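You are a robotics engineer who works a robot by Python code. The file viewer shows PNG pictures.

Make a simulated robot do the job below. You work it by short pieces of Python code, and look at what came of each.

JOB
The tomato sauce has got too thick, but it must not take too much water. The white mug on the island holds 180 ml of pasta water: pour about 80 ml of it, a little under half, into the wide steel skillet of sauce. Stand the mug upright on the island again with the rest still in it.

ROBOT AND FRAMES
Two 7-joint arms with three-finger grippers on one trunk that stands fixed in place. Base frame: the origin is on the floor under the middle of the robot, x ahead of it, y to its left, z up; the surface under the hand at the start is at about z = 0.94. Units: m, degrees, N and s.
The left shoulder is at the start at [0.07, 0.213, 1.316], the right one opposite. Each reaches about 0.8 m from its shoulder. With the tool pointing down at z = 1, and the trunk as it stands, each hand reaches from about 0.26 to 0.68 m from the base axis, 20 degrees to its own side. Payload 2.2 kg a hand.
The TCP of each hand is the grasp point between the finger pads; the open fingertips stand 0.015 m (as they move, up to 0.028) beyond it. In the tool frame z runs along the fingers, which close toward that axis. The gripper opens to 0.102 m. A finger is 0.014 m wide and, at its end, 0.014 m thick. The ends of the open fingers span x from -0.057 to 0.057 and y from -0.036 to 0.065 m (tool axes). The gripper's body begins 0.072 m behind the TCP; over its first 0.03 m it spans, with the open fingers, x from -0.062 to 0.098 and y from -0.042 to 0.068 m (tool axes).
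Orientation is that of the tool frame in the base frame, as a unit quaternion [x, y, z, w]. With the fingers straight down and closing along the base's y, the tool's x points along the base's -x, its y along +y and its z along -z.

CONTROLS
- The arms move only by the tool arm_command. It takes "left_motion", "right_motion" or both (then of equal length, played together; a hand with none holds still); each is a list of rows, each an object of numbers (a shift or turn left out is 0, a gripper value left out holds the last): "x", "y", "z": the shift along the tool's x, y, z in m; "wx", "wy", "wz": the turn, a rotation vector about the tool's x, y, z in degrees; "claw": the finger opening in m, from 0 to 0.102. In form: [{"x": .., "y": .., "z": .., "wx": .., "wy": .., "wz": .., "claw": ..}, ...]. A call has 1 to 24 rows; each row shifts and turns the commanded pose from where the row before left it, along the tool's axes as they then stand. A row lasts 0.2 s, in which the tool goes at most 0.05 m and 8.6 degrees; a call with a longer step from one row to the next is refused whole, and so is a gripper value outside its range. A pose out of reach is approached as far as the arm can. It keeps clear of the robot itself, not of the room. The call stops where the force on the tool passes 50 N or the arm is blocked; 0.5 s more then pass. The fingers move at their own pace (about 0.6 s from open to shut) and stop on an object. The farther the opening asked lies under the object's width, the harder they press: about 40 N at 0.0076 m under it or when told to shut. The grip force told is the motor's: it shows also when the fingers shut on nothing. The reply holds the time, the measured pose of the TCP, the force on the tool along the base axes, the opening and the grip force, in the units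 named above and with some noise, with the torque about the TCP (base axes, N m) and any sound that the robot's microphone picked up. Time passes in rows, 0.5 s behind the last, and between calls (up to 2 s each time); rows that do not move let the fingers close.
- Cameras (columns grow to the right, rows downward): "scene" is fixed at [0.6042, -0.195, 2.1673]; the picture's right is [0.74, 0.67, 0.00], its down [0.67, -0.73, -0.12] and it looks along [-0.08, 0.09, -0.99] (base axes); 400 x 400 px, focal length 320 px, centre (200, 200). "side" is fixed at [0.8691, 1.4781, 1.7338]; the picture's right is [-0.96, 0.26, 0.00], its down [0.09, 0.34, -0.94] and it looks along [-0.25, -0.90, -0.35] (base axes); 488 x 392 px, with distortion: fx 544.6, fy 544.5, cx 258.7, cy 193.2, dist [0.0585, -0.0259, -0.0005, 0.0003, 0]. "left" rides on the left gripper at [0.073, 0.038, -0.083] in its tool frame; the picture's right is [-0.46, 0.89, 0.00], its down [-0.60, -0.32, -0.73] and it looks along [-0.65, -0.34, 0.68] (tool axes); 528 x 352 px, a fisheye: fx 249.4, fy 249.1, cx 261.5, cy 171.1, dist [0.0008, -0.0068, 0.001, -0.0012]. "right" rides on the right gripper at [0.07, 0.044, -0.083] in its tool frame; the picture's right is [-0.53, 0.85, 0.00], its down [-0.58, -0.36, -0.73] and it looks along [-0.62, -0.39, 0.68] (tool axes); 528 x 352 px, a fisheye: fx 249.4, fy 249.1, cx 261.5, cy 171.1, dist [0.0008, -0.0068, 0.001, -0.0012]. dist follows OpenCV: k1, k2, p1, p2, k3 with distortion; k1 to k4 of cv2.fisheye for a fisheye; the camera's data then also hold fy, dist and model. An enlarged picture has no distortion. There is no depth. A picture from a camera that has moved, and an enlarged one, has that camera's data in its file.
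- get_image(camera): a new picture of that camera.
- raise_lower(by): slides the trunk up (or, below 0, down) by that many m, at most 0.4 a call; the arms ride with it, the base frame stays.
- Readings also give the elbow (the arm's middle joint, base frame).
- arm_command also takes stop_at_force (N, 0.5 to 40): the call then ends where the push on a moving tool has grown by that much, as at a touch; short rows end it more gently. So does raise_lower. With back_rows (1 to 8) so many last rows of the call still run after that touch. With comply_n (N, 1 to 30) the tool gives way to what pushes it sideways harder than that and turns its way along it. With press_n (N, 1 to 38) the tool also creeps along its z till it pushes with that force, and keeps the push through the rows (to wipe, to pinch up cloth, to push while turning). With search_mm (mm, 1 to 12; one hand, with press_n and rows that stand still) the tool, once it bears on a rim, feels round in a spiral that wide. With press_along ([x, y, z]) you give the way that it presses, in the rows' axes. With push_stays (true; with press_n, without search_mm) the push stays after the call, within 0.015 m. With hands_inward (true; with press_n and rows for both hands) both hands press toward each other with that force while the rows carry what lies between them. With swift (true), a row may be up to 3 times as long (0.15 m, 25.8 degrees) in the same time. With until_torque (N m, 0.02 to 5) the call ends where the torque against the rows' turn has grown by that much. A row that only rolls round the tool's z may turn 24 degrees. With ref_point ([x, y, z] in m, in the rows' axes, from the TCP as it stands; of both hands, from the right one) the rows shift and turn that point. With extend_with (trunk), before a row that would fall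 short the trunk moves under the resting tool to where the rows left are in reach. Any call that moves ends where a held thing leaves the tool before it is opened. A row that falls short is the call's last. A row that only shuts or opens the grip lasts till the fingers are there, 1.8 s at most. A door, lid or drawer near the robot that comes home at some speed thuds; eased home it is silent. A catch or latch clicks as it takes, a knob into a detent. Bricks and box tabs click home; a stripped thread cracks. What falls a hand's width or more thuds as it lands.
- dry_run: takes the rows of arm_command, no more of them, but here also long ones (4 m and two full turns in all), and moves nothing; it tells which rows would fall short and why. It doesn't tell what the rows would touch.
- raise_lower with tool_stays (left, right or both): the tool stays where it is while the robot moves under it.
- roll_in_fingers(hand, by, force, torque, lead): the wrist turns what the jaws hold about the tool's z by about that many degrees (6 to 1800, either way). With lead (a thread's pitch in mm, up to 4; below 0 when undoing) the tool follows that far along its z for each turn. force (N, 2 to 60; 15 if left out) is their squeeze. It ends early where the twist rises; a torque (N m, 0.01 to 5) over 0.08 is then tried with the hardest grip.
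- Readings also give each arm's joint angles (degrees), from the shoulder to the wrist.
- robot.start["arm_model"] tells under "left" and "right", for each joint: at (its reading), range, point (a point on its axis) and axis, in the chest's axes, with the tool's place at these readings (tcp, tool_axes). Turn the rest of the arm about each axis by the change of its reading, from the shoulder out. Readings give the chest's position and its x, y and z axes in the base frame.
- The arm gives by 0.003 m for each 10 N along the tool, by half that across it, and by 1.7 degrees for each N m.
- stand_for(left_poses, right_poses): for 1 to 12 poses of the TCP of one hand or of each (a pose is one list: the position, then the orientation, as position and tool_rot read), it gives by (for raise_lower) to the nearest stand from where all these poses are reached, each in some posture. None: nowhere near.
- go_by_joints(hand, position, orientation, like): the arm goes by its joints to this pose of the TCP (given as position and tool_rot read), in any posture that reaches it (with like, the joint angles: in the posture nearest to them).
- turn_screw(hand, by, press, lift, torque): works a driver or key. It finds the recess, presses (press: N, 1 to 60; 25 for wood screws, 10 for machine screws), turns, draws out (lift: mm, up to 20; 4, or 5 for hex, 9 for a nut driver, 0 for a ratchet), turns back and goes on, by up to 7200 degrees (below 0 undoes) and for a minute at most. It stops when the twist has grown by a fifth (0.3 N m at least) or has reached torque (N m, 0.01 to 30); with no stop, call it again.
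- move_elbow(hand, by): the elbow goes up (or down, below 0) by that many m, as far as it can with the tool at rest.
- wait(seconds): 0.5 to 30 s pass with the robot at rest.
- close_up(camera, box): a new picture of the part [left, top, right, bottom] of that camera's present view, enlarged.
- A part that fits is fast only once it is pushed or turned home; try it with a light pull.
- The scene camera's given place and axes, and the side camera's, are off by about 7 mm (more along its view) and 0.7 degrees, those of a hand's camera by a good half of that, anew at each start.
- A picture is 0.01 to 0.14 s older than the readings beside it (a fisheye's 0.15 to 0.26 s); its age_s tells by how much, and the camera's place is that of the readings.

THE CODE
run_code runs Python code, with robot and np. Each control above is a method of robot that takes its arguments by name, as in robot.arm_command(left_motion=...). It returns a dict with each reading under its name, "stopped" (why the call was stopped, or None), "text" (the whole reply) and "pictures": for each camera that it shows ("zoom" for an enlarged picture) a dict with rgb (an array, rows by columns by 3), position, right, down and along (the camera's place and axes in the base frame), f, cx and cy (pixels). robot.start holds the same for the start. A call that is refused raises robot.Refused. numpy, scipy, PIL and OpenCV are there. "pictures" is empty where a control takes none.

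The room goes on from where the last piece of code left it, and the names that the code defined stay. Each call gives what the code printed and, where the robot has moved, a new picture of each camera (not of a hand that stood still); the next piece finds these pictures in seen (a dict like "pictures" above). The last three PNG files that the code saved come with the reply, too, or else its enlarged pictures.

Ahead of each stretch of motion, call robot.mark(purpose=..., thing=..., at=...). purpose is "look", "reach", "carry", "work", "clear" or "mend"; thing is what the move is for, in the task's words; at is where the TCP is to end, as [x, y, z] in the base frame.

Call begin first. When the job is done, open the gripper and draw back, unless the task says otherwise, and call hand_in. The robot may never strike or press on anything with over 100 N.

Request:
begin()

```text
The code runs in /workdir/runs/start0.
time: 0.0
left_position: [0.3444, 0.2296, 1.3401]
left_tool_rot: [-0.001, 1.0, 0.0, 0.002]
left_ft_force: [0.7, -0.3, -0.3]
left_wrist_torque: [-0.01, 0.0, -0.02]
left_width: 0.1001
left_gripper_force: 0.1
left_joint angles: [-19.3, 129.4, 52.2, 114.5, -45.3, 95.3, -128.6]
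left_elbow: [0.1533, 0.4327, 1.5068]
right_position: [0.4327, -0.0736, 1.3156]
right_tool_rot: [-0.001, 1.0, 0.0, 0.0]
right_ft_force: [-0.1, 0.0, -0.4]
right_wrist_torque: [0.01, 0.0, -0.01]
right_width: 0.0997
right_gripper_force: 0.0
right_joint angles: [110.2, 24.5, -76.0, 92.3, -69.4, 110.7, -106.0]
right_elbow: [0.3365, -0.3137, 1.4237]
trunk travel left (down, up): [-0.854, 0.086]
chest position: [0.0001, -0.0003, 1.3157]
chest axes: [[1.0, 0.0004, 0.0], [-0.0004, 1.0, 0.0], [0.0, 0.0, 1.0]]
at 0 s; pictures: scene, right, left, side
```

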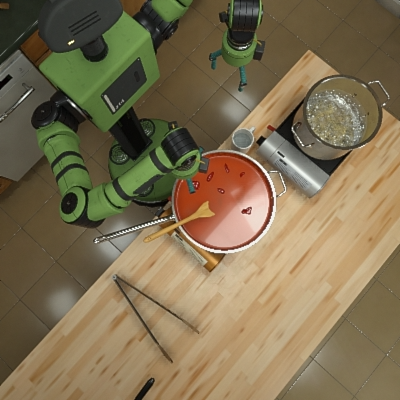

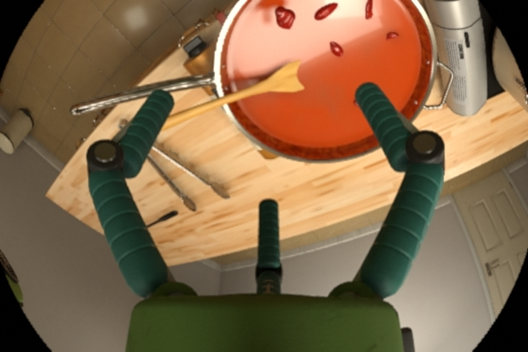

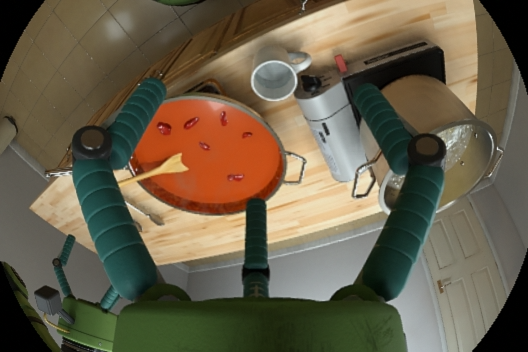

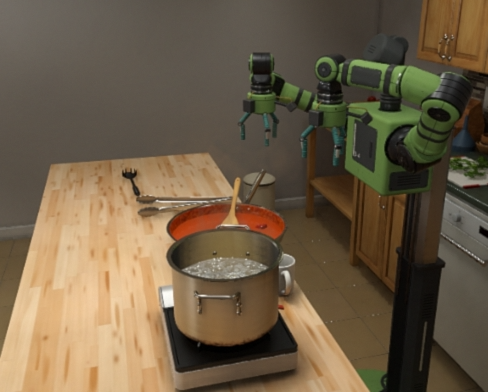

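```python
from PIL import Image
import cv2
print(robot.start.keys())
print(robot.start["arm_model"])
for k,p in robot.start["pictures"].items():
    print(k,{a:b for a,b in p.items() if a!='rgb'})
z1=robot.close_up(camera="scene",box=[210,105,280,175])
z2=robot.close_up(camera="side",box=[245,230,325,310])
z3=robot.close_up(camera="left",box=[230,25,330,125])
for z in (z1,z2,z3):
    print(z['text']); p=z['pictures']['zoom']; print({a:b for a,b in p.items() if a!='rgb'}, p['rgb'].shape)
```

```text
dict_keys(['stopped', 'text', 'time', 'left_position', 'left_tool_rot', 'left_ft_force', 'left_wrist_torque', 'left_width', 'left_gripper_force', 'left_joint angles', 'left_elbow', 'right_position', 'right_tool_rot', 'right_ft_force', 'right_wrist_torque', 'right_width', 'right_gripper_force', 'right_joint angles', 'right_elbow', 'trunk travel left (down, up)', 'chest position', 'chest axes', 'pictures', 'arm_model'])
{'left': {'at': [-19.26, 129.42, 52.24, 114.46, -45.31, 95.26, -128.63], 'range': [[-66.0, 170.0], [-23.0, 147.0], [-147.0, 147.0], [2.0, 144.0], [-164.0, 164.0], [-115.0, 115.0], [-172.0, 172.0]], 'point': [[0.07, 0.1462, 0.0], [0.07, 0.2133, 0.0], [0.089, 0.2832, 0.0542], [0.1556, 0.4318, 0.1916], [0.2258, 0.3769, 0.22], [0.3437, 0.2298, 0.2375], [0.3438, 0.2298, 0.1825]], 'axis': [[0.0, -1.0, 0.0], [0.944, 0.0, -0.3298], [-0.2095, -0.7725, -0.5995], [0.5903, 0.3889, -0.7074], [-0.6229, 0.7768, -0.0927], [0.7801, 0.6256, 0.0007], [-0.0011, 0.0003, 1.0]], 'slides': [False, False, False, False, False, False, False], 'tcp': [0.344, 0.2297, 0.024], 'tool_axes': [[-1.0, -0.0018, -0.0011], [-0.0018, 1.0, -0.0003], [0.0011, -0.0003, -1.0]]}, 'right': {'at': [110.24, 24.46, -75.97, 92.33, -69.38, 110.69, -106.05], 'range': [[-66.0, 170.0], [-23.0, 147.0], [-147.0, 147.0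], [2.0, 144.0], [-164.0, 164.0], [-115.0, 115.0], [-172.0, 172.0]], 'point': [[0.07, -0.1462, 0.0], [0.07, -0.2133, 0.0], [0.1473, -0.2507, 0.0285], [0.336, -0.3128, 0.1055], [0.3839, -0.2436, 0.1464], [0.4328, -0.0733, 0.2133], [0.4328, -0.0733, 0.1583]], 'axis': [[0.0, -1.0, 0.0], [0.3459, 0.0, -0.9383], [0.854, -0.4141, 0.3149], [-0.4298, -0.2206, 0.8756], [0.2582, 0.8992, 0.3533], [-0.9612, 0.276, 0.0], [0.0, 0.0, -1.0]], 'slides': [False, False, False, False, False, False, False], 'tcp': [0.4328, -0.0733, -0.0002], 'tool_axes': [[-1.0, -0.0005, 0.0], [-0.0005, 1.0, 0.0], [0.0, 0.0, -1.0]]}}
scene {'position': array([ 0.6042, -0.195 ,  2.1673]), 'right': array([0.7402, 0.6723, 0.    ]), 'down': array([ 0.6672, -0.7346, -0.1236]), 'along': array([-0.0831,  0.0915, -0.9923]), 'f': 320.1, 'cx': 200.0, 'cy': 200.0, 'age_s': 0.023}
right {'position': array([ 0.3633, -0.0305,  1.3975]), 'right': array([0.5328, 0.8463, 0.0009]), 'down': array([ 0.5776, -0.3644,  0.7306]), 'along': array([ 0.6186, -0.3887, -0.6829]), 'f': 249.4, 'cx': 261.5, 'cy': 171.1, 'fy': 249.1, 'dist': array([ 0.0008, -0.0068,  0.001 , -0.0012]), 'model': 'fisheye', 'age_s': 0.199}
left {'position': array([0.2721, 0.2698, 1.4223]), 'right': array([4.635e-01, 8.860e-01, 5.000e-04]), 'down': array([ 0.6031, -0.3159,  0.7325]), 'along': array([ 0.6492, -0.3392, -0.6809]), 'f': 249.4, 'cx': 261.5, 'cy': 171.1, 'fy': 249.1, 'dist': array([ 0.0008, -0.0068,  0.001 , -0.0012]), 'model': 'fisheye', 'age_s': 0.196}
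side {'position': array([0.8691, 1.4781, 1.7338]), 'right': array([-0.9645,  0.264 ,  0.    ]), 'down': array([ 0.0925,  0.3379, -0.9366]), 'along': array([-0.2473, -0.9034, -0.3504]), 'f': 544.6, 'cx': 258.7, 'cy': 193.2, 'fy': 544.5, 'dist': array([ 0.0585, -0.0259, -0.0005,  0.0003,  0.    ]), 'model': 'radial', 'age_s': 0.045}
5.72 times; it has an f, cx and cy of its own
{'position': array([ 0.6042, -0.195 ,  2.1673]), 'right': array([0.7402, 0.6723, 0.    ]), 'down': array([ 0.6672, -0.7346, -0.1236]), 'along': array([-0.0831,  0.0915, -0.9923]), 'f': 1829.4, 'cx': -57.1, 'cy': 542.9, 'age_s': 0.023} (400, 400, 3)
4.91 times; it has an f, cx and cy of its own
{'position': array([0.8691, 1.4781, 1.7338]), 'right': array([-0.9645,  0.264 ,  0.    ]), 'down': array([ 0.0925,  0.3379, -0.9366]), 'along': array([-0.2473, -0.9034, -0.3504]), 'f': 2671.7, 'cx': 115.0, 'cy': -180.4, 'age_s': 0.045} (392, 488, 3)
4.25 times; it has an f, cx and cy of its own
{'position': array([0.2721, 0.2698, 1.4223]), 'right': array([4.635e-01, 8.860e-01, 5.000e-04]), 'down': array([ 0.6031, -0.3159,  0.7325]), 'along': array([ 0.6492, -0.3392, -0.6809]), 'f': 1059.6, 'cx': 170.0, 'cy': 726.7, 'age_s': 0.196} (528, 528, 3)
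at 0 s; pictures: 002_zoom.png, 003_zoom.png, 004_zoom.png
```

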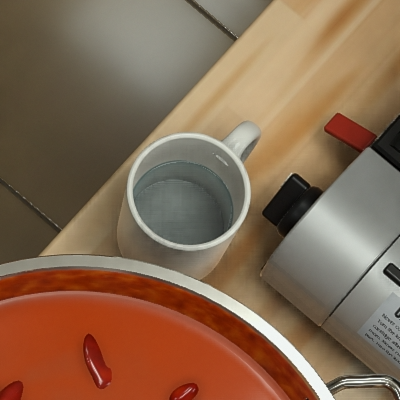

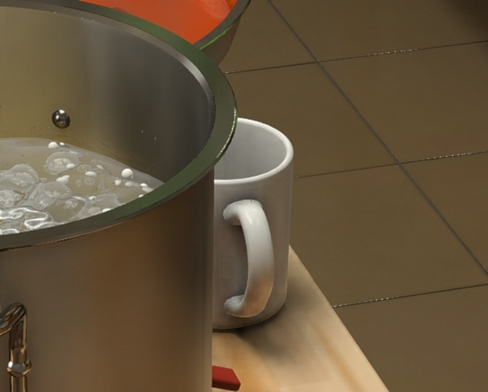

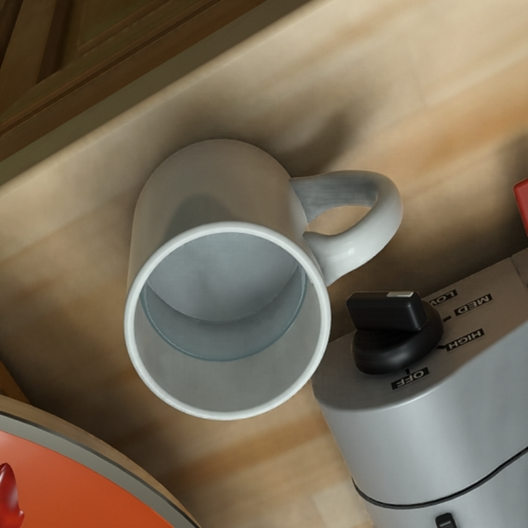

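```python
Z={'s_mug':z1['pictures']['zoom'],'side_mug':z2['pictures']['zoom'],'l_mug':z3['pictures']['zoom']}
a=robot.close_up(camera="scene",box=[130,90,340,300]); Z['s_pan']=a['pictures']['zoom']
a=robot.close_up(camera="side",box=[140,160,320,310]); Z['side_pan']=a['pictures']['zoom']
a=robot.close_up(camera="left",box=[110,20,380,230]); Z['l_pan']=a['pictures']['zoom']
for k in Z:
    p=Z[k]; print(k,p['f'],p['cx'],p['cy'],p['rgb'].shape)
for k in ('s_pan','side_pan','l_pan'):
    im=Image.fromarray(Z[k]['rgb']); im.resize((im.width*2,im.height*2),Image.LANCZOS).save(k+'.png')
```

```text
s_mug 1829.4 -57.1 542.9 (400, 400, 3)
side_mug 2671.7 115.0 -180.4 (392, 488, 3)
l_mug 1059.6 170.0 726.7 (528, 528, 3)
s_pan 609.8 133.3 209.5 (400, 400, 3)
side_pan 1424.8 318.6 86.7 (392, 488, 3)
l_pan 370.7 305.3 365.0 (528, 528, 3)
at 0 s; pictures: s_pan.png, side_pan.png, l_pan.png
```

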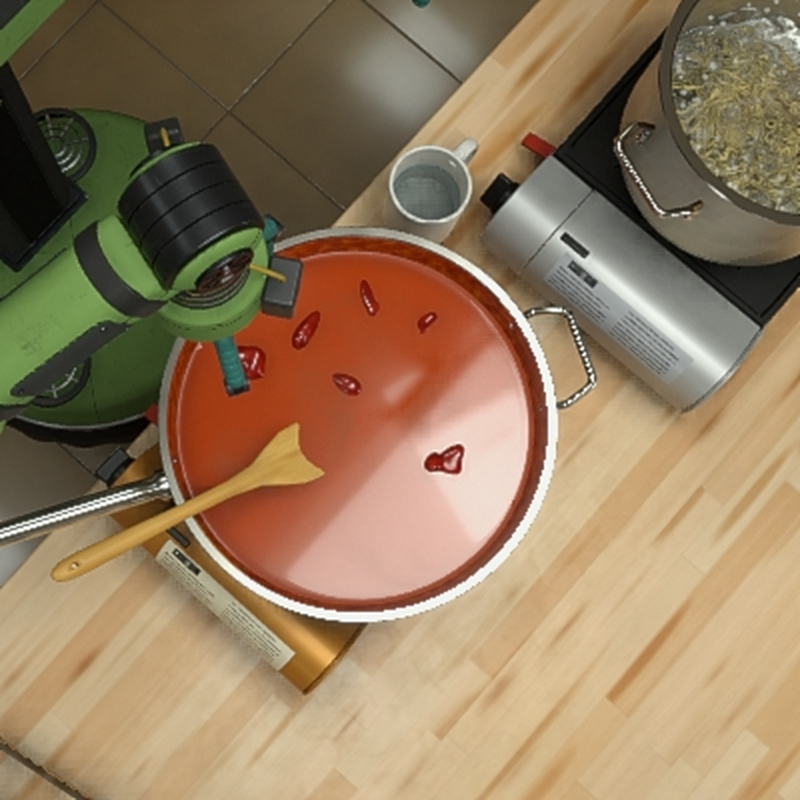

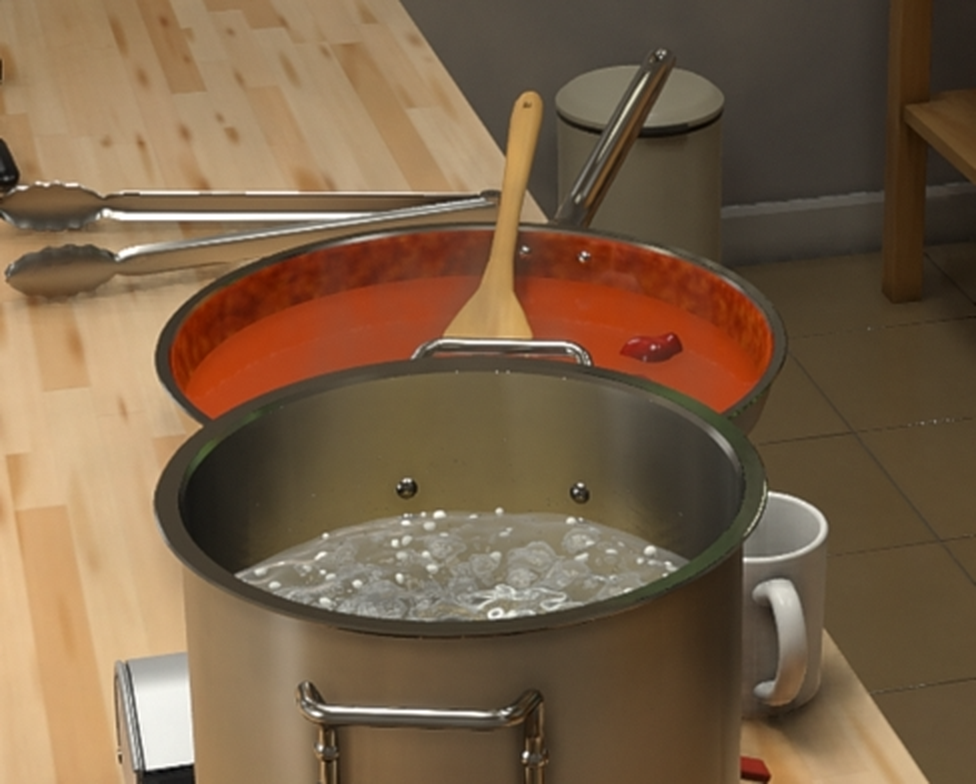

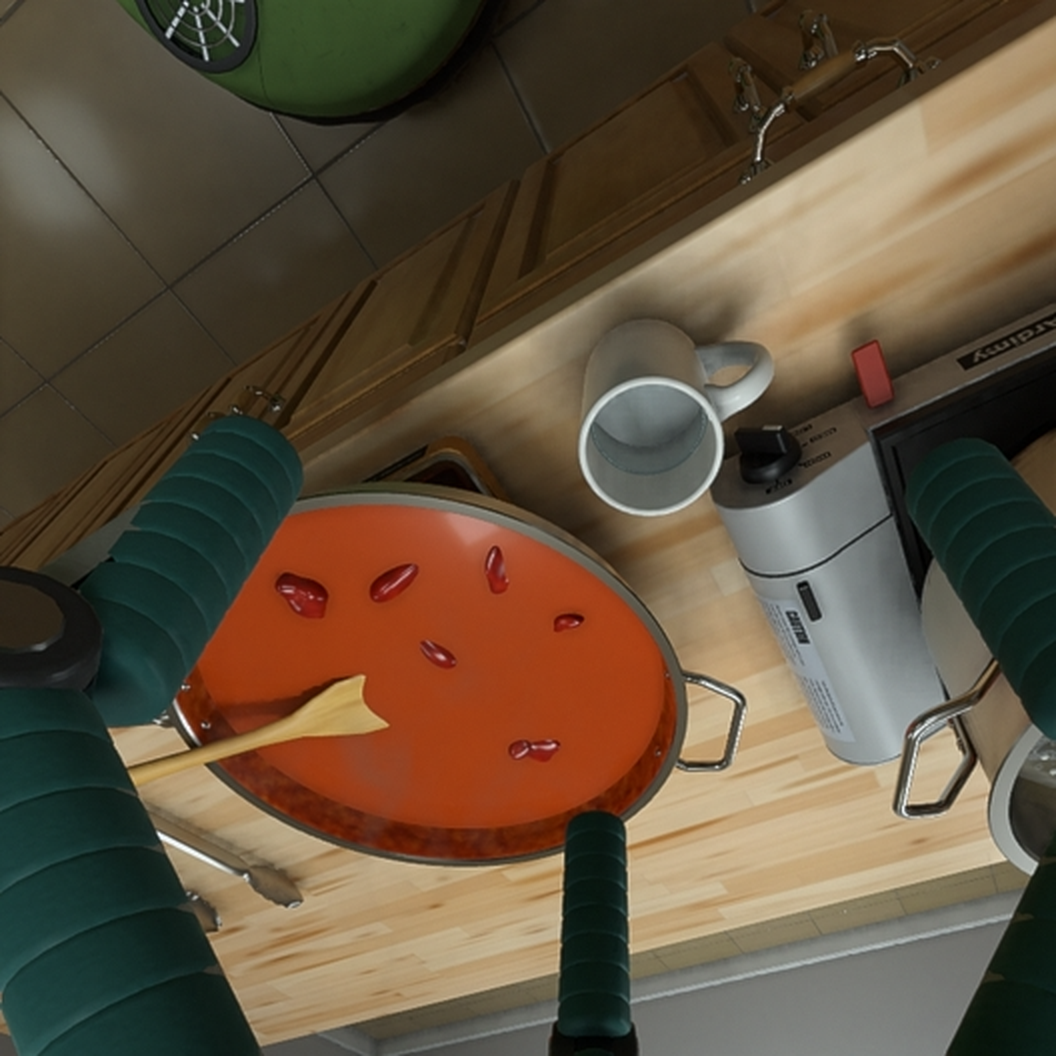

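```python
from scipy.optimize import least_squares
from scipy.spatial.transform import Rotation as Rot
def ray(p,u,v):
    d=np.array(p['along'])+np.array(p['right'])*(u-p['cx'])/p['f']+np.array(p['down'])*(v-p['cy'])/p['f']
    return np.array(p['position']),d/np.linalg.norm(d)
def onz(p,u,v,z):
    o,d=ray(p,u,v); return o+d*(z-o[2])/d[2]
def proj(p,X):
    X=np.atleast_2d(X)-np.array(p['position'])
    x=X@p['right'];y=X@p['down'];z=X@p['along']
    if p.get('model')=='fisheye':
        r=np.hypot(x,y); th=np.arctan2(r,z); k=p['dist']
        td=th*(1+k[0]*th**2+k[1]*th**4+k[2]*th**6+k[3]*th**8)
        return np.c_[p['cx']+p['f']*td*x/r,p['cy']+p['fy']*td*y/r]
    return np.c_[p['cx']+p['f']*x/z,p['cy']+p['f']*y/z]
def tri(obs):
    A=np.zeros((3,3));b=np.zeros(3)
    for p,u,v in obs:
        o,d=ray(p,u,v);M=np.eye(3)-np.outer(d,d);A+=M;b+=M@o
    X=np.linalg.solve(A,b)
    return X,[np.round(np.linalg.norm(np.cross(X-ray(p,u,v)[0],ray(p,u,v)[1])),4) for p,u,v in obs]
def fitc(P):
    P=np.array(P)[:,:2]; A=np.c_[2*P,np.ones(len(P))]; s=np.linalg.lstsq(A,(P**2).sum(1),rcond=None)[0]
    r=np.sqrt(s[2]+s[0]**2+s[1]**2); return s[:2],r,np.std(np.linalg.norm(P-s[:2],axis=1))
np.set_printoptions(precision=4,suppress=True)
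print(tri([(Z['s_mug'],189,192),(Z['l_mug'],227.5,321)]))
print(tri([(Z['s_mug'],189,192),(Z['l_mug'],227.5,321),(Z['side_mug'],223,150)]))
for k in ('s_mug','side_mug','l_mug'):
    im=Image.fromarray(Z[k]['rgb']); im.resize((im.width*2,im.height*2),Image.LANCZOS).save(k+'.png')
```

```text
(array([0.469 , 0.1948, 0.9963]), [np.float64(0.0006), np.float64(0.0006)])
(array([0.4611, 0.1926, 1.0233]), [np.float64(0.0126), np.float64(0.0076), np.float64(0.0095)])
at 0 s; pictures: s_mug.png, side_mug.png, l_mug.png
```

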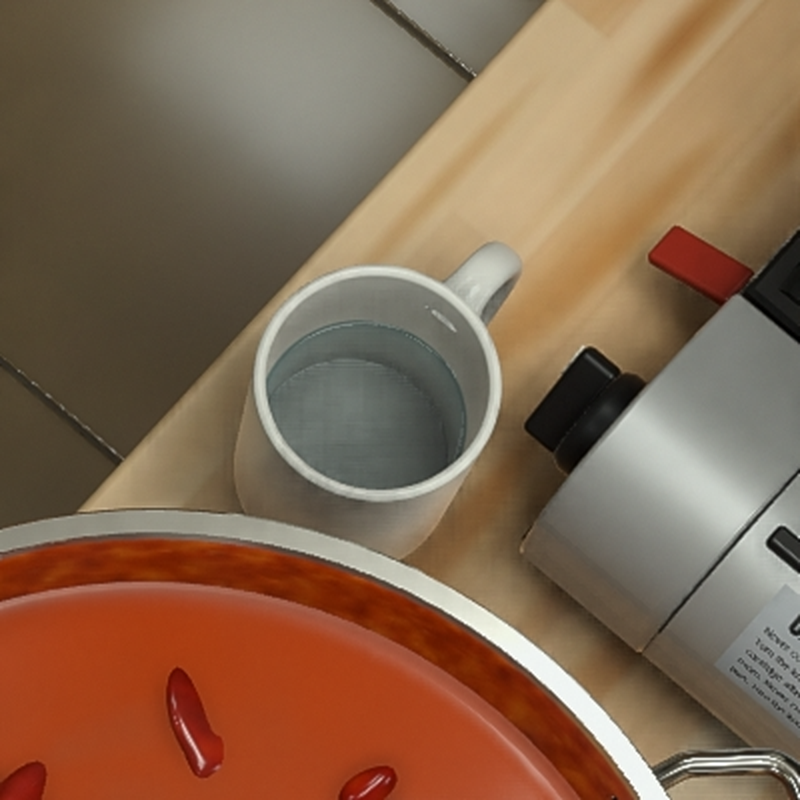

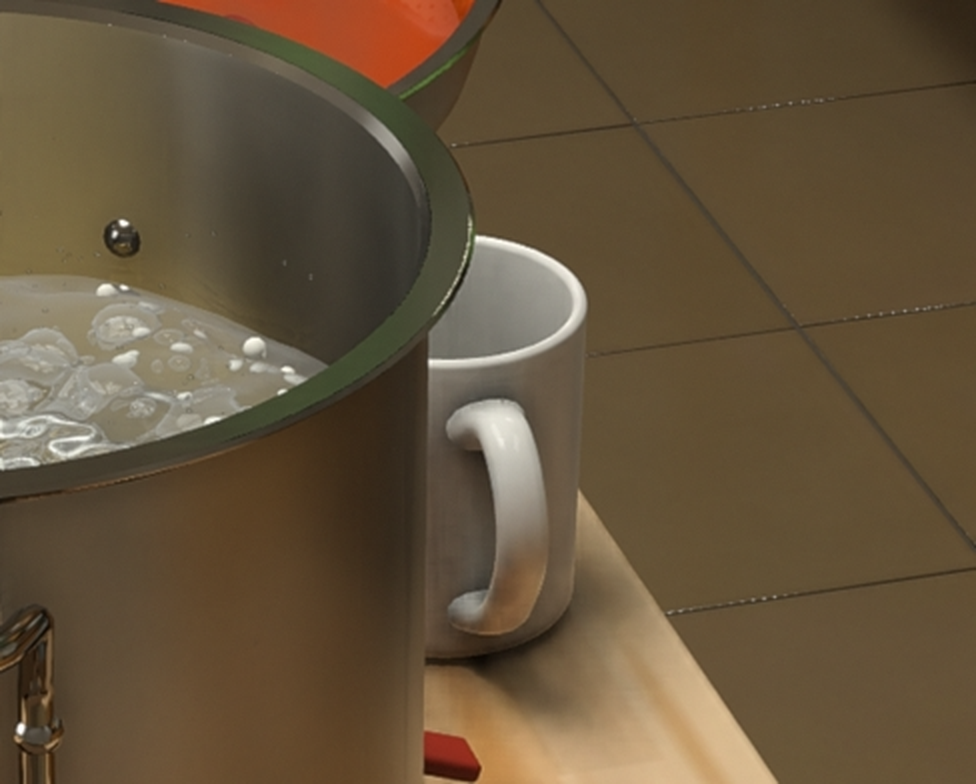

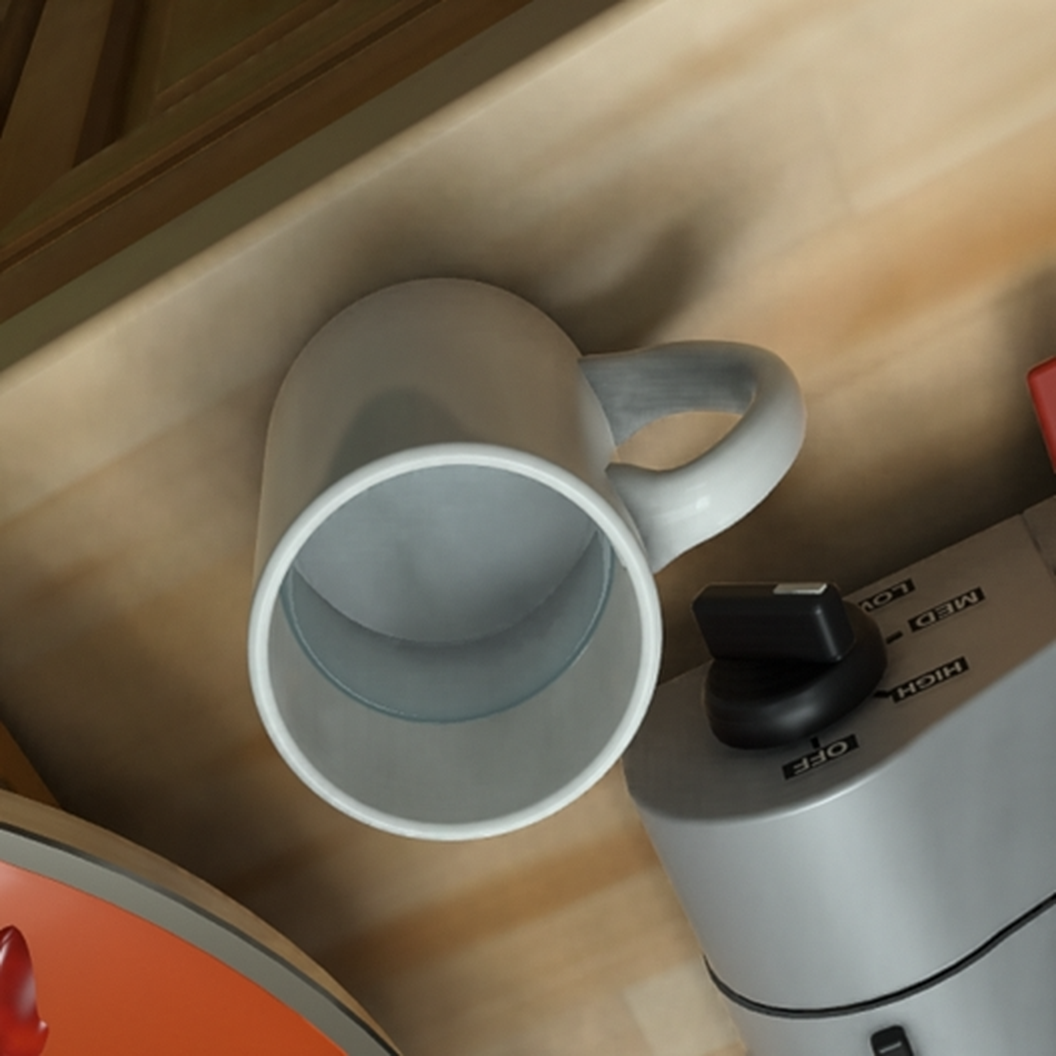

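```python
a=robot.close_up(camera="scene",box=[80,190,240,400]); Z['s_tong']=a['pictures']['zoom']
a=robot.close_up(camera="side",box=[110,140,290,250]); Z['side_tong']=a['pictures']['zoom']
a=robot.close_up(camera="right",box=[60,0,310,240]); Z['r_tong']=a['pictures']['zoom']
def save(k,s=2):
    im=Image.fromarray(Z[k]['rgb']); im.resize((im.width*s,im.height*s),Image.LANCZOS).save(k+'.png')
for k in ('s_tong','side_tong','r_tong'): save(k)
```

```text
at 0 s; pictures: s_tong.png, side_tong.png, r_tong.png
```

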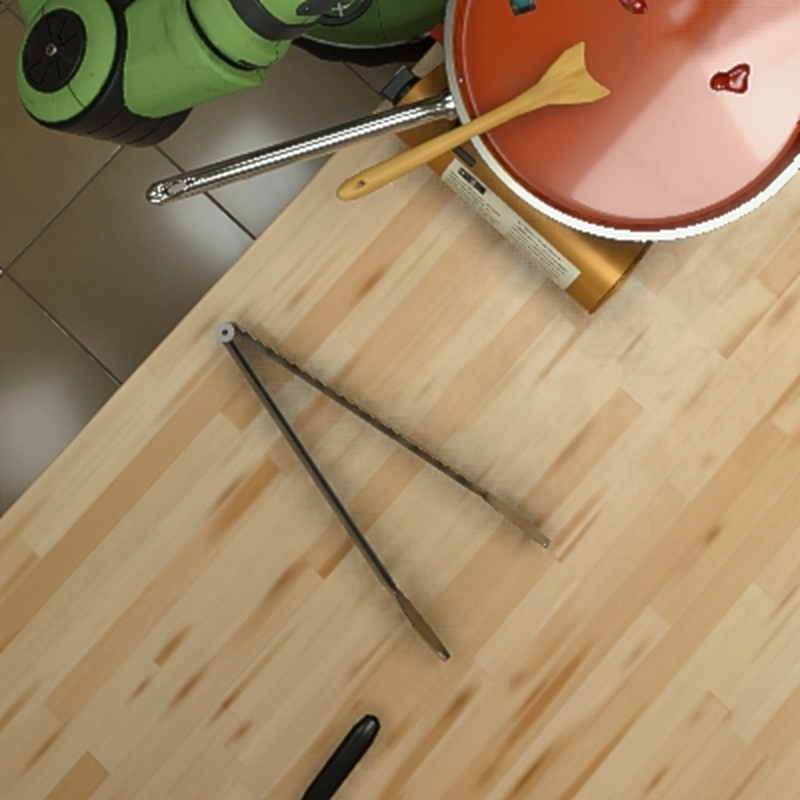

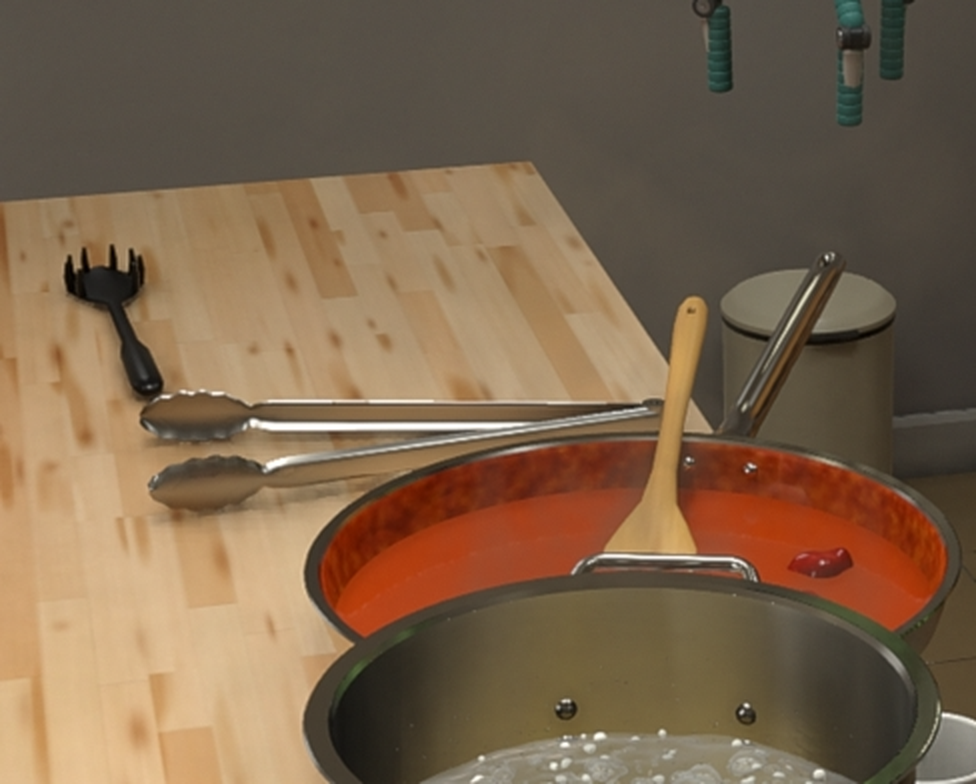

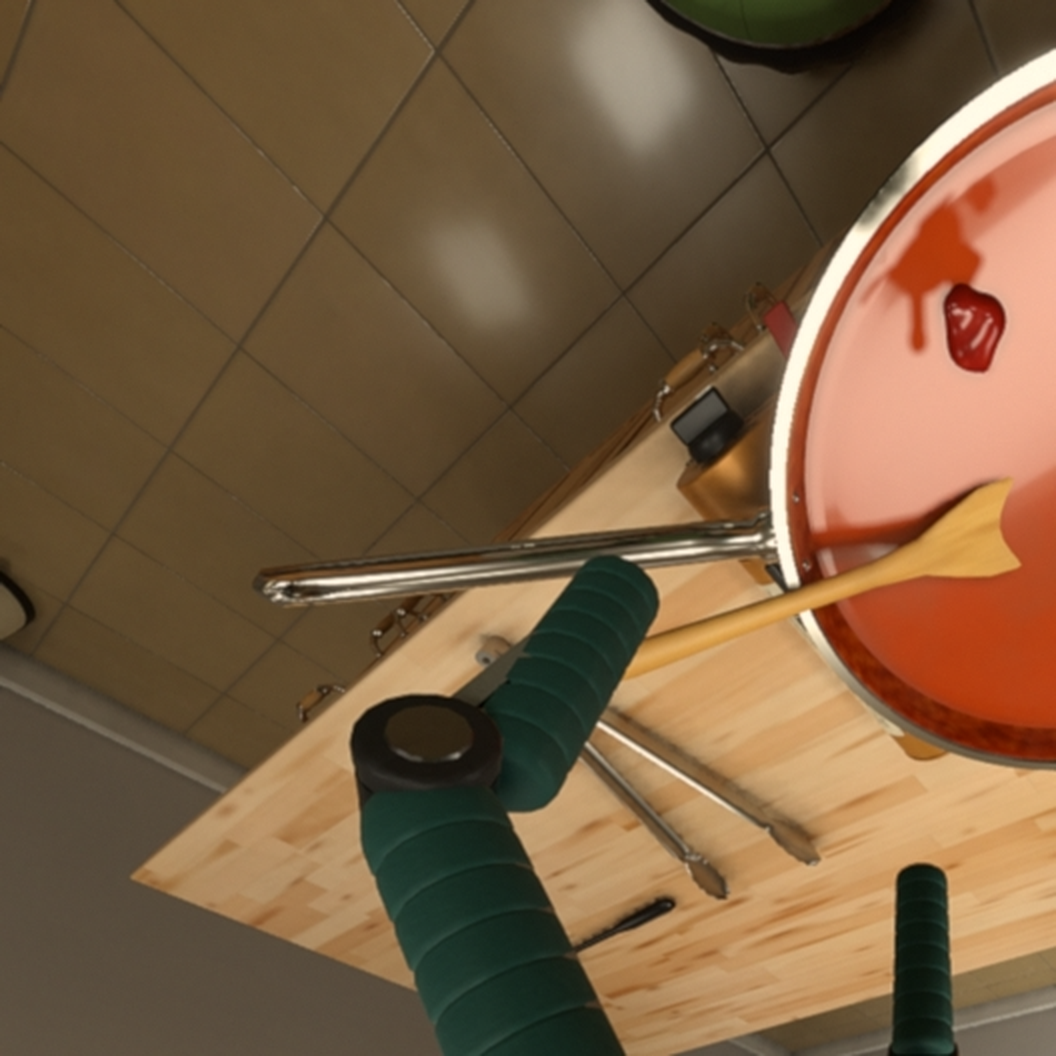

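```python
a=robot.close_up(camera="right",box=[260,0,510,200]); Z['r_pan']=a['pictures']['zoom']
a=robot.close_up(camera="scene",box=[240,40,400,200]); Z['s_pot']=a['pictures']['zoom']
a=robot.close_up(camera="side",box=[220,40,380,180]); Z['side_hand']=a['pictures']['zoom']
for k in ('r_pan','s_pot','side_hand'): save(k)
```

```text
at 0 s; pictures: r_pan.png, s_pot.png, side_hand.png
```

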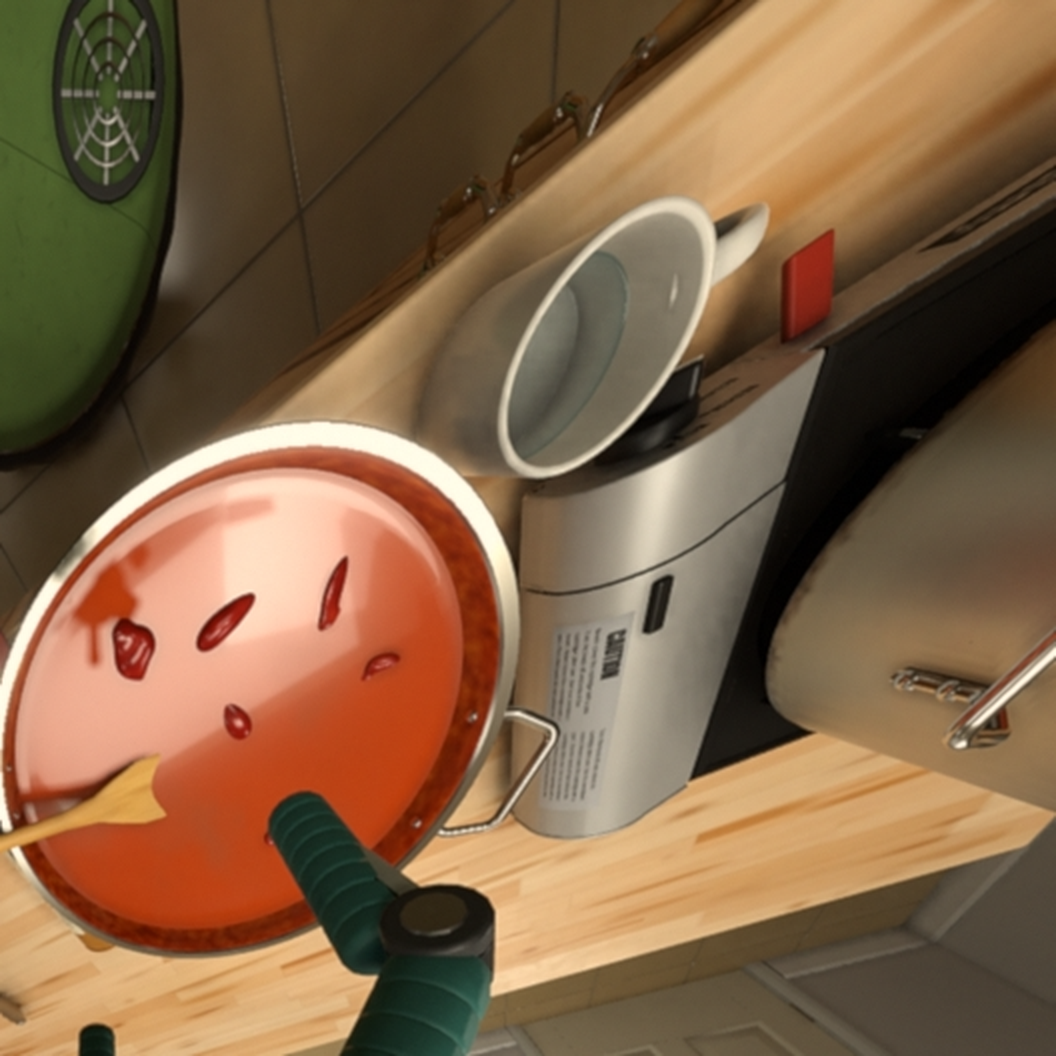

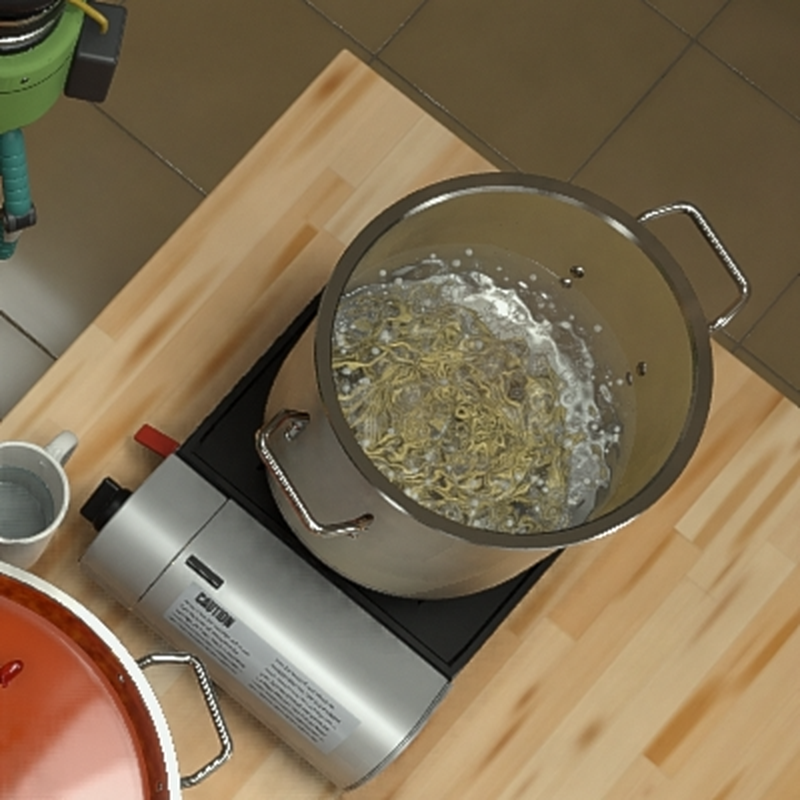

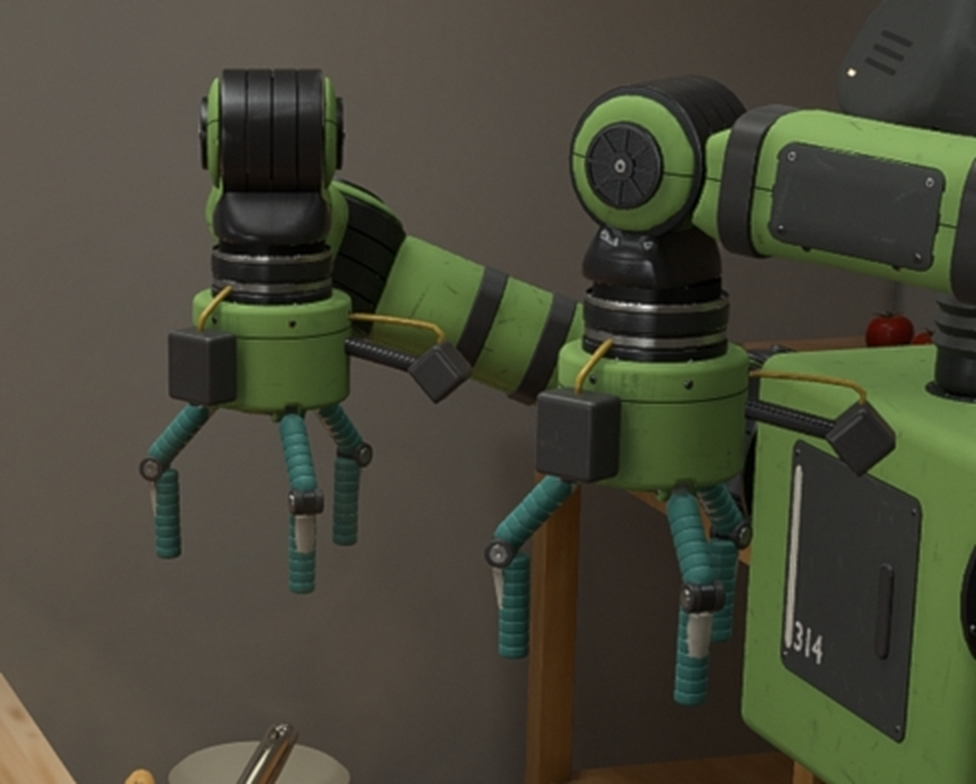

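```python
camof=lambda k:{'s':'scene','side':'side','l':'left','r':'right'}[k.split('_')[0]]
cams=['scene','side','left','right']
pts={
'B':[('s_pan',306,330),('l_pan',394,583),('r_pan',226,622)],
'C':[('s_pan',368,297),('l_pan',497,570),('r_pan',334,594)],
'D':[('s_pan',428,321),('l_pan',568,622),('r_pan',381,665)],
'E':[('s_pan',347,384),('l_pan',438,654),('r_pan',237,721)],
'F':[('s_pan',445,460),('l_pan',535,750)],
'A':[('l_pan',302,594),('r_pan',133,648),('side_tong',821,562)],
'sp1':[('s_pan',298,423),('l_pan',364,675),('r_pan',160,756)],
'sp2':[('s_pan',325,473),('l_pan',389,725),('r_pan',166,815)],
'lev':[('s_mug',679,226),('l_pan',877,340),('r_pan',833,229)],
'hole':[('s_tong',361,184),('side_tong',691,309)],
'hinge':[('s_tong',226,332),('side_tong',653,402),('r_tong',485,657)],
't1':[('s_tong',548,545),('side_tong',150,485),('r_tong',816,862),('l_pan',300,903)],
't2':[('s_tong',446,658),('side_tong',141,416),('r_tong',724,896)],
'corner':[('side_tong',532,162),('r_tong',131,878)],
'rv1':[('side_tong',689,462),('r_tong',807,566),('l_pan',206,725)],
'rv2':[('side_tong',751,468),('r_tong',796,497),('l_pan',187,687)],
'latch':[('s_pot',204,571),('l_pan',809,601),('r_pan',658,604)],
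'tile':[('s_pan',228,108),('l_pan',314,176),('r_pan',300,208)],
}
circ={
'mug':{'s_mug':[(380,265),(502,388),(378,502),(254,378),(290,298),(466,301),(465,468),(290,465)],
       'l_mug':[(455,443),(663,640),(455,840),(248,645),(310,502),(600,500),(602,782),(308,782)],
       'r_pan':[(672,197),(717,250),(540,478),(499,425),(580,252),(660,392)],
       'side_mug':[(587,305),(480,236),(545,254),(440,369),(540,353)]},
'pan':{'s_pan':[(360,227),(558,420),(360,622),(159,425),(498,283),(500,565),(220,567)],
       'l_pan':[(370,491),(688,700),(470,864),(580,556),(300,829)],
       'r_pan':[(320,421),(520,630),(190,957),(100,520),(460,475)],
       'side_tong':[(304,572),(961,560),(630,433),(400,477),(860,468)]},
'pot':{'s_pot':[(510,172),(714,365),(520,548),(314,350),(375,222),(655,232),(655,497),(372,490)],
       'side_pan':[(154,502),(768,490),(460,357),(460,636)]},
}
known=[]
for hand,uv in (('left',[(690,699),(514,654)]),('right',[(301,589),(168,555),(344,542)])):
    P=np.array(robot.start[hand+'_position']);R=Rot.from_quat(robot.start[hand+'_tool_rot']).as_matrix()
    for ang,(u,v) in zip((90,210,330),uv):
        known.append(('side_hand',u,v,P+R@np.array([.057*np.cos(np.radians(ang)),.057*np.sin(np.radians(ang)),.015])))
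def corr(p,c):
    q=dict(p);Rr=Rot.from_rotvec(c[3:]).as_matrix()
    q['position']=np.array(p['position'])+c[:3]
    for a in('right','down','along'):q[a]=Rr@np.array(p[a])
    return q
pn=list(pts);cn=list(circ)
x0=np.r_[np.zeros(24),np.concatenate([tri([(Z[k],u/2,v/2) for k,u,v in pts[n]])[0] for n in pn]),[.465,.195,1.02,.04],[.58,-.03,1.1,.17],[.65,.45,1.2,.13]]
ang=np.linspace(0,2*np.pi,721)
def cdist(p,c,uv):
    C=proj(p,np.c_[c[0]+c[3]*np.cos(ang),c[1]+c[3]*np.sin(ang),np.full(len(ang),c[2])])
    out=[]
    for q in uv:
        i=np.argmin(((C[:-1]-q)**2).sum(1));t=C[i+1]-C[i];t/=np.linalg.norm(t);d=q-C[i];out.append(t[0]*d[1]-t[1]*d[0])
    return np.array(out)
def res(x):
    cc={n:x[6*i:6*i+6] for i,n in enumerate(cams)}
    P={k:corr(Z[k],cc[camof(k)]) for k in Z}
    r=[]
    for n in cams:
        s=1 if n in('scene','side') else .55
        r+=list(cc[n][:3]/(.005*s))+list(cc[n][3:]/np.radians(.45*s))
    for i,n in enumerate(pn):
        X=x[24+3*i:27+3*i]
        for k,u,v in pts[n]: r+=list((proj(P[k],X)[0]-[u/2,v/2])/1.0)
        if n=='tile': r.append(X[2]/.002)
    o=24+3*len(pn)
    for i,n in enumerate(cn):
        for k,uv in circ[n].items(): r+=list(cdist(P[k],x[o+4*i:o+4*i+4],np.array(uv)/2)/1.0)
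    for k,u,v,X in known: r+=list((proj(P[k],X)[0]-[u/2,v/2])/2)
    return np.array(r)
s=least_squares(res,x0,loss='soft_l1',x_scale=.01)
x=s.x;print(s.cost,len(s.fun),np.abs(s.fun).max())
CC={n:x[6*i:6*i+6] for i,n in enumerate(cams)}
for n in cams:print(n,CC[n][:3],np.degrees(CC[n][3:]))
for i,n in enumerate(pn):print(n,x[24+3*i:27+3*i])
o=24+3*len(pn)
for i,n in enumerate(cn):print(n,x[o+4*i:o+4*i+4])
cov=np.linalg.inv(s.jac.T@s.jac);print(np.sqrt(np.diag(cov))[o:])
ZC={k:corr(Z[k],CC[camof(k)]) for k in Z}
```

```text
582.1894660164784 200 424.88702434935243
scene [-0.0006  0.0013  0.0049] [ 0.4806  0.8526 -0.1405]
side [-0.002   0.0004  0.0003] [ 0.0285 -0.2123 -0.056 ]
left [-0.0003 -0.0011  0.0002] [ 0.1739 -0.0234 -0.0729]
right [-0.0042 -0.0011  0.0028] [-0.5703  0.1376 -0.1479]
B [0.4609 0.0122 1.0246]
C [0.4841 0.076  1.0233]
D [0.5419 0.0959 1.0245]
E [ 0.5245 -0.0011  1.0228]
F [0.6422 0.0064 1.0253]
A [ 0.4403 -0.0467  1.0259]
sp1 [ 0.5157 -0.0613  1.0237]
sp2 [ 0.5655 -0.0793  1.0239]
lev [0.4864 0.3329 0.9652]
hole [ 0.46   -0.2927  1.1024]
hinge [ 0.442  -0.4974  0.9595]
t1 [ 0.8062 -0.4343  0.9617]
t2 [ 0.8038 -0.5737  0.9595]
corner [ 0.4055 -1.1874  0.945 ]
rv1 [ 0.4884 -0.1843  1.0415]
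rv2 [ 0.454  -0.164   1.0415]
latch [0.5971 0.2467 1.0293]
tile [0.2891 0.0802 0.8498]
mug [0.4552 0.1989 1.0305 0.04  ]
pan [ 0.5571 -0.0249  1.0554  0.1841]
pot [0.655  0.4245 1.1929 0.1276]
[0.0016 0.0022 0.0018 0.0002 0.0016 0.0026 0.0019 0.0008 0.0019 0.0024
 0.0016 0.0008]
at 0 s; pictures: none, as the robot has not moved
```

```python
for k,u,v in pts['tile']: print(k,onz(ZC[k],u/2,v/2,0))
for k,u,v in [('l_pan',170,288),('r_pan',122,396),('r_tong',768,149),('r_tong',624,294),('r_tong',510,407),('s_tong',2,271),('l_pan',47,383),('r_tong',327,218)]: print(k,u,v,onz(ZC[k],u/2,v/2,0))
x1=x.copy(); i=pn.index('tile'); x1[24+3*i:27+3*i]=onz(ZC['l_pan'],157,88,0)
s=least_squares(res,x1,loss='soft_l1',x_scale=.01)
x=s.x;print(s.cost,len(s.fun),np.abs(s.fun).max())
CC={n:x[6*i:6*i+6] for i,n in enumerate(cams)}
for n in cams:print(n,CC[n][:3],np.degrees(CC[n][3:]))
for i,n in enumerate(pn):print(n,x[24+3*i:27+3*i])
o=24+3*len(pn)
for i,n in enumerate(cn):print(n,x[o+4*i:o+4*i+4])
print(np.round(s.fun,1))
ZC={k:corr(Z[k],CC[camof(k)]) for k in Z}
```

```text
s_pan [-0.0571  0.4124  0.    ]
l_pan [ 0.2869 -0.2563  0.    ]
r_pan [0.2839 0.4143 0.    ]
l_pan 170 288 [ 0.2893 -0.5874  0.    ]
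r_pan 122 396 [0.2954 0.0821 0.    ]
r_tong 768 149 [ 0.293  -0.2488  0.    ]
r_tong 624 294 [ 0.2961 -0.5809  0.    ]
r_tong 510 407 [ 0.2973 -0.9116  0.    ]
s_tong 2 271 [-0.0509 -0.9282  0.    ]
l_pan 47 383 [ 0.2911 -0.9252  0.    ]
r_tong 327 218 [-0.032  -0.9129  0.    ]
440.66474714955433 200 161.12643503986283
scene [-0.0039  0.0031  0.0068] [ 0.3579  0.685  -0.1775]
side [-0.0022  0.0009 -0.0001] [ 0.0007 -0.2261 -0.0465]
left [ 0.0004 -0.0029  0.0032] [ 0.4089  0.1923 -0.0342]
right [-0.005  -0.0004  0.0025] [-0.6914  0.0098 -0.2013]
B [0.4607 0.0118 1.0251]
C [0.4841 0.0756 1.0237]
D [0.5419 0.0955 1.0246]
E [ 0.5245 -0.0015  1.023 ]
F [0.6424 0.006  1.0249]
A [ 0.4402 -0.0471  1.026 ]
sp1 [ 0.5155 -0.0616  1.0239]
sp2 [ 0.5655 -0.0797  1.0237]
lev [0.4869 0.3333 0.9635]
hole [ 0.4599 -0.2933  1.1025]
hinge [ 0.4419 -0.4987  0.9594]
t1 [ 0.8066 -0.4356  0.9613]
t2 [ 0.8042 -0.5756  0.9596]
corner [ 0.4046 -1.1955  0.9437]
rv1 [ 0.4884 -0.1847  1.0415]
rv2 [ 0.4538 -0.1644  1.0416]
latch [0.5976 0.2466 1.029 ]
tile [0.147  0.1902 0.0007]
mug [0.4553 0.1986 1.0304 0.0401]
pan [ 0.5572 -0.0253  1.0554  0.1842]
pot [0.6551 0.4245 1.1929 0.1277]
[  -0.8    0.6    1.4    0.8    1.5   -0.4   -0.4    0.2   -0.     0.
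   -0.5   -0.1    0.1   -1.     1.1    1.7    0.8   -0.1   -1.8   -0.1
    0.9   -2.8    0.    -0.8    0.2   -0.3   -0.    -0.1   -0.1    0.2
    0.3    0.2   -0.3   -0.1    0.2    0.    -0.3    0.2    0.1    0.1
    0.1   -0.1   -0.1   -0.1    0.1   -0.    -0.1    0.1    0.2   -0.
   -0.2   -0.1    0.3    0.7   -0.3    0.2    0.9    0.3   -0.1    0.4
    0.1    0.4    0.1   -0.6   -0.3   -0.1    0.3    0.1   -0.1   -0.
   -0.1   -0.6    0.1   -0.    -0.1    0.4   -0.    -0.1   -0.1    0.
    0.3   -0.2    0.3    0.6   -0.4    1.1   -0.2   -0.    -0.1    0.1
    0.2   -0.4   -0.1    0.6   -0.     0.1   -0.    -0.2    0.2   -0.5
   -0.1   -0.3    0.    -0.4   -0.5   -0.4   -0.3   -0.6    0.3    0.
   -0.4   -0.4    0.    -0.1   -0.    -0.5   -0.1   -0.1   -0.1   -0.2
    0.1    0.3    0.1   77.4   94.5 -161.1  -81.5    0.6    0.4   -0.6
    0.2   -0.2    0.1   -0.2   -0.1   -0.4   -0.2    0.1    0.8   -0.2
    0.1    1.4   -1.9    2.4   -2.    -0.7   -0.8   -0.2   -0.1    1.3
    0.6   -0.1    0.9    0.9    0.5    0.2    0.1    0.2    0.     0.1
    0.7    0.1    0.7   -0.     0.2   -1.1   -2.7   -0.1    0.5    0.1
   -0.4   -0.4   -0.2   -0.3    0.4    0.3    0.6   -1.4   -0.2   -0.
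   -1.4    0.3   -1.6    0.9   -2.4    1.4    0.6   -0.     0.3    0.2
   -0.7   -0.6    0.2   -0.6    0.4   -0.3    1.1   -0.2    0.3   -0.2]
at 0 s; pictures: none, as the robot has not moved
```

```python
pts['tile']=[('l_pan',314,176),('r_tong',768,149)]
x1=x.copy(); i=pn.index('tile'); x1[24+3*i:27+3*i]=onz(ZC['l_pan'],157,88,0)
s=least_squares(res,x1,loss='soft_l1',x_scale=.01)
x=s.x;print(s.cost,len(s.fun),np.abs(s.fun).max())
CC={n:x[6*i:6*i+6] for i,n in enumerate(cams)}
for n in cams:print(n,CC[n][:3],np.degrees(CC[n][3:]))
o=24+3*len(pn)
for i,n in enumerate(cn):print(n,x[o+4*i:o+4*i+4])
for n in ('B','corner','lev','sp1'):i=pn.index(n);print(n,x[24+3*i:27+3*i])
ZC={k:corr(Z[k],CC[camof(k)]) for k in Z}
MUG=x[o:o+4].copy();PAN=x[o+4:o+8].copy();POT=x[o+8:o+12].copy()
from PIL import ImageDraw
def draw(p,circles,name,s=2):
    im=Image.fromarray(p['rgb']);im=im.resize((im.width*s,im.height*s),Image.LANCZOS);d=ImageDraw.Draw(im)
    for c,col in circles:
        C=proj(p,np.c_[c[0]+c[3]*np.cos(ang),c[1]+c[3]*np.sin(ang),np.full(len(ang),c[2])])*s
        for q in C[::8]: d.ellipse([q[0]-1,q[1]-1,q[0]+1,q[1]+1],fill=col)
    im.save(name)
m=MUG
for k in ('l_mug','side_mug','s_mug'):
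    draw(ZC[k],[(m,'red'),([m[0],m[1],m[2]-.002,.036],'blue'),([m[0],m[1],.94,.04],'lime'),([m[0],m[1],.988,.036],'yellow')],k+'.png')
print('handle',onz(ZC['s_mug'],510/2,247/2,.99),onz(ZC['l_mug'],804/2,410/2,.985))
print('knob',tri([(ZC['s_mug'],586/2,347/2),(ZC['l_mug'],832/2,585/2)]),tri([(ZC['s_mug'],527/2,425/2),(ZC['l_mug'],700/2,592/2)]))
print('edge',onz(ZC['l_mug'],0,185,.94),onz(ZC['l_mug'],310,0,.94))
print('pot handle',tri([(ZC['s_pot'],260/2,440/2),(ZC['l_pan'],915/2,730/2)]))
```

```text
27.070210820349228 198 2.4397703030668367
scene [0.0006 0.0021 0.0034] [ 0.5188  0.9296 -0.1519]
side [-0.0024 -0.0018 -0.0004] [ 0.0223 -0.1815 -0.0642]
left [-0.0004 -0.0013  0.0007] [ 0.2496 -0.0976 -0.0277]
right [-0.0034  0.0005  0.0035] [-0.5951  0.2093 -0.17  ]
mug [0.4552 0.1996 1.0319 0.0399]
pan [ 0.5569 -0.0237  1.0568  0.1837]
pot [0.6547 0.4247 1.1938 0.1273]
B [0.4609 0.0134 1.0261]
corner [ 0.4051 -1.1852  0.9463]
lev [0.4864 0.3334 0.9667]
sp1 [ 0.5156 -0.0599  1.0252]
handle [0.4516 0.2796 0.99  ] [0.4634 0.2747 0.985 ]
knob (array([0.4942, 0.2681, 0.9959]), [np.float64(0.0004), np.float64(0.0004)]) (array([0.4948, 0.2426, 0.9726]), [np.float64(0.0), np.float64(0.0)])
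edge [0.3943 0.1243 0.94  ] [0.3937 0.2683 0.94  ]
pot handle (array([0.5688, 0.2785, 1.1832]), [np.float64(0.0004), np.float64(0.0004)])
at 0 s; pictures: l_mug.png, side_mug.png, s_mug.png
```

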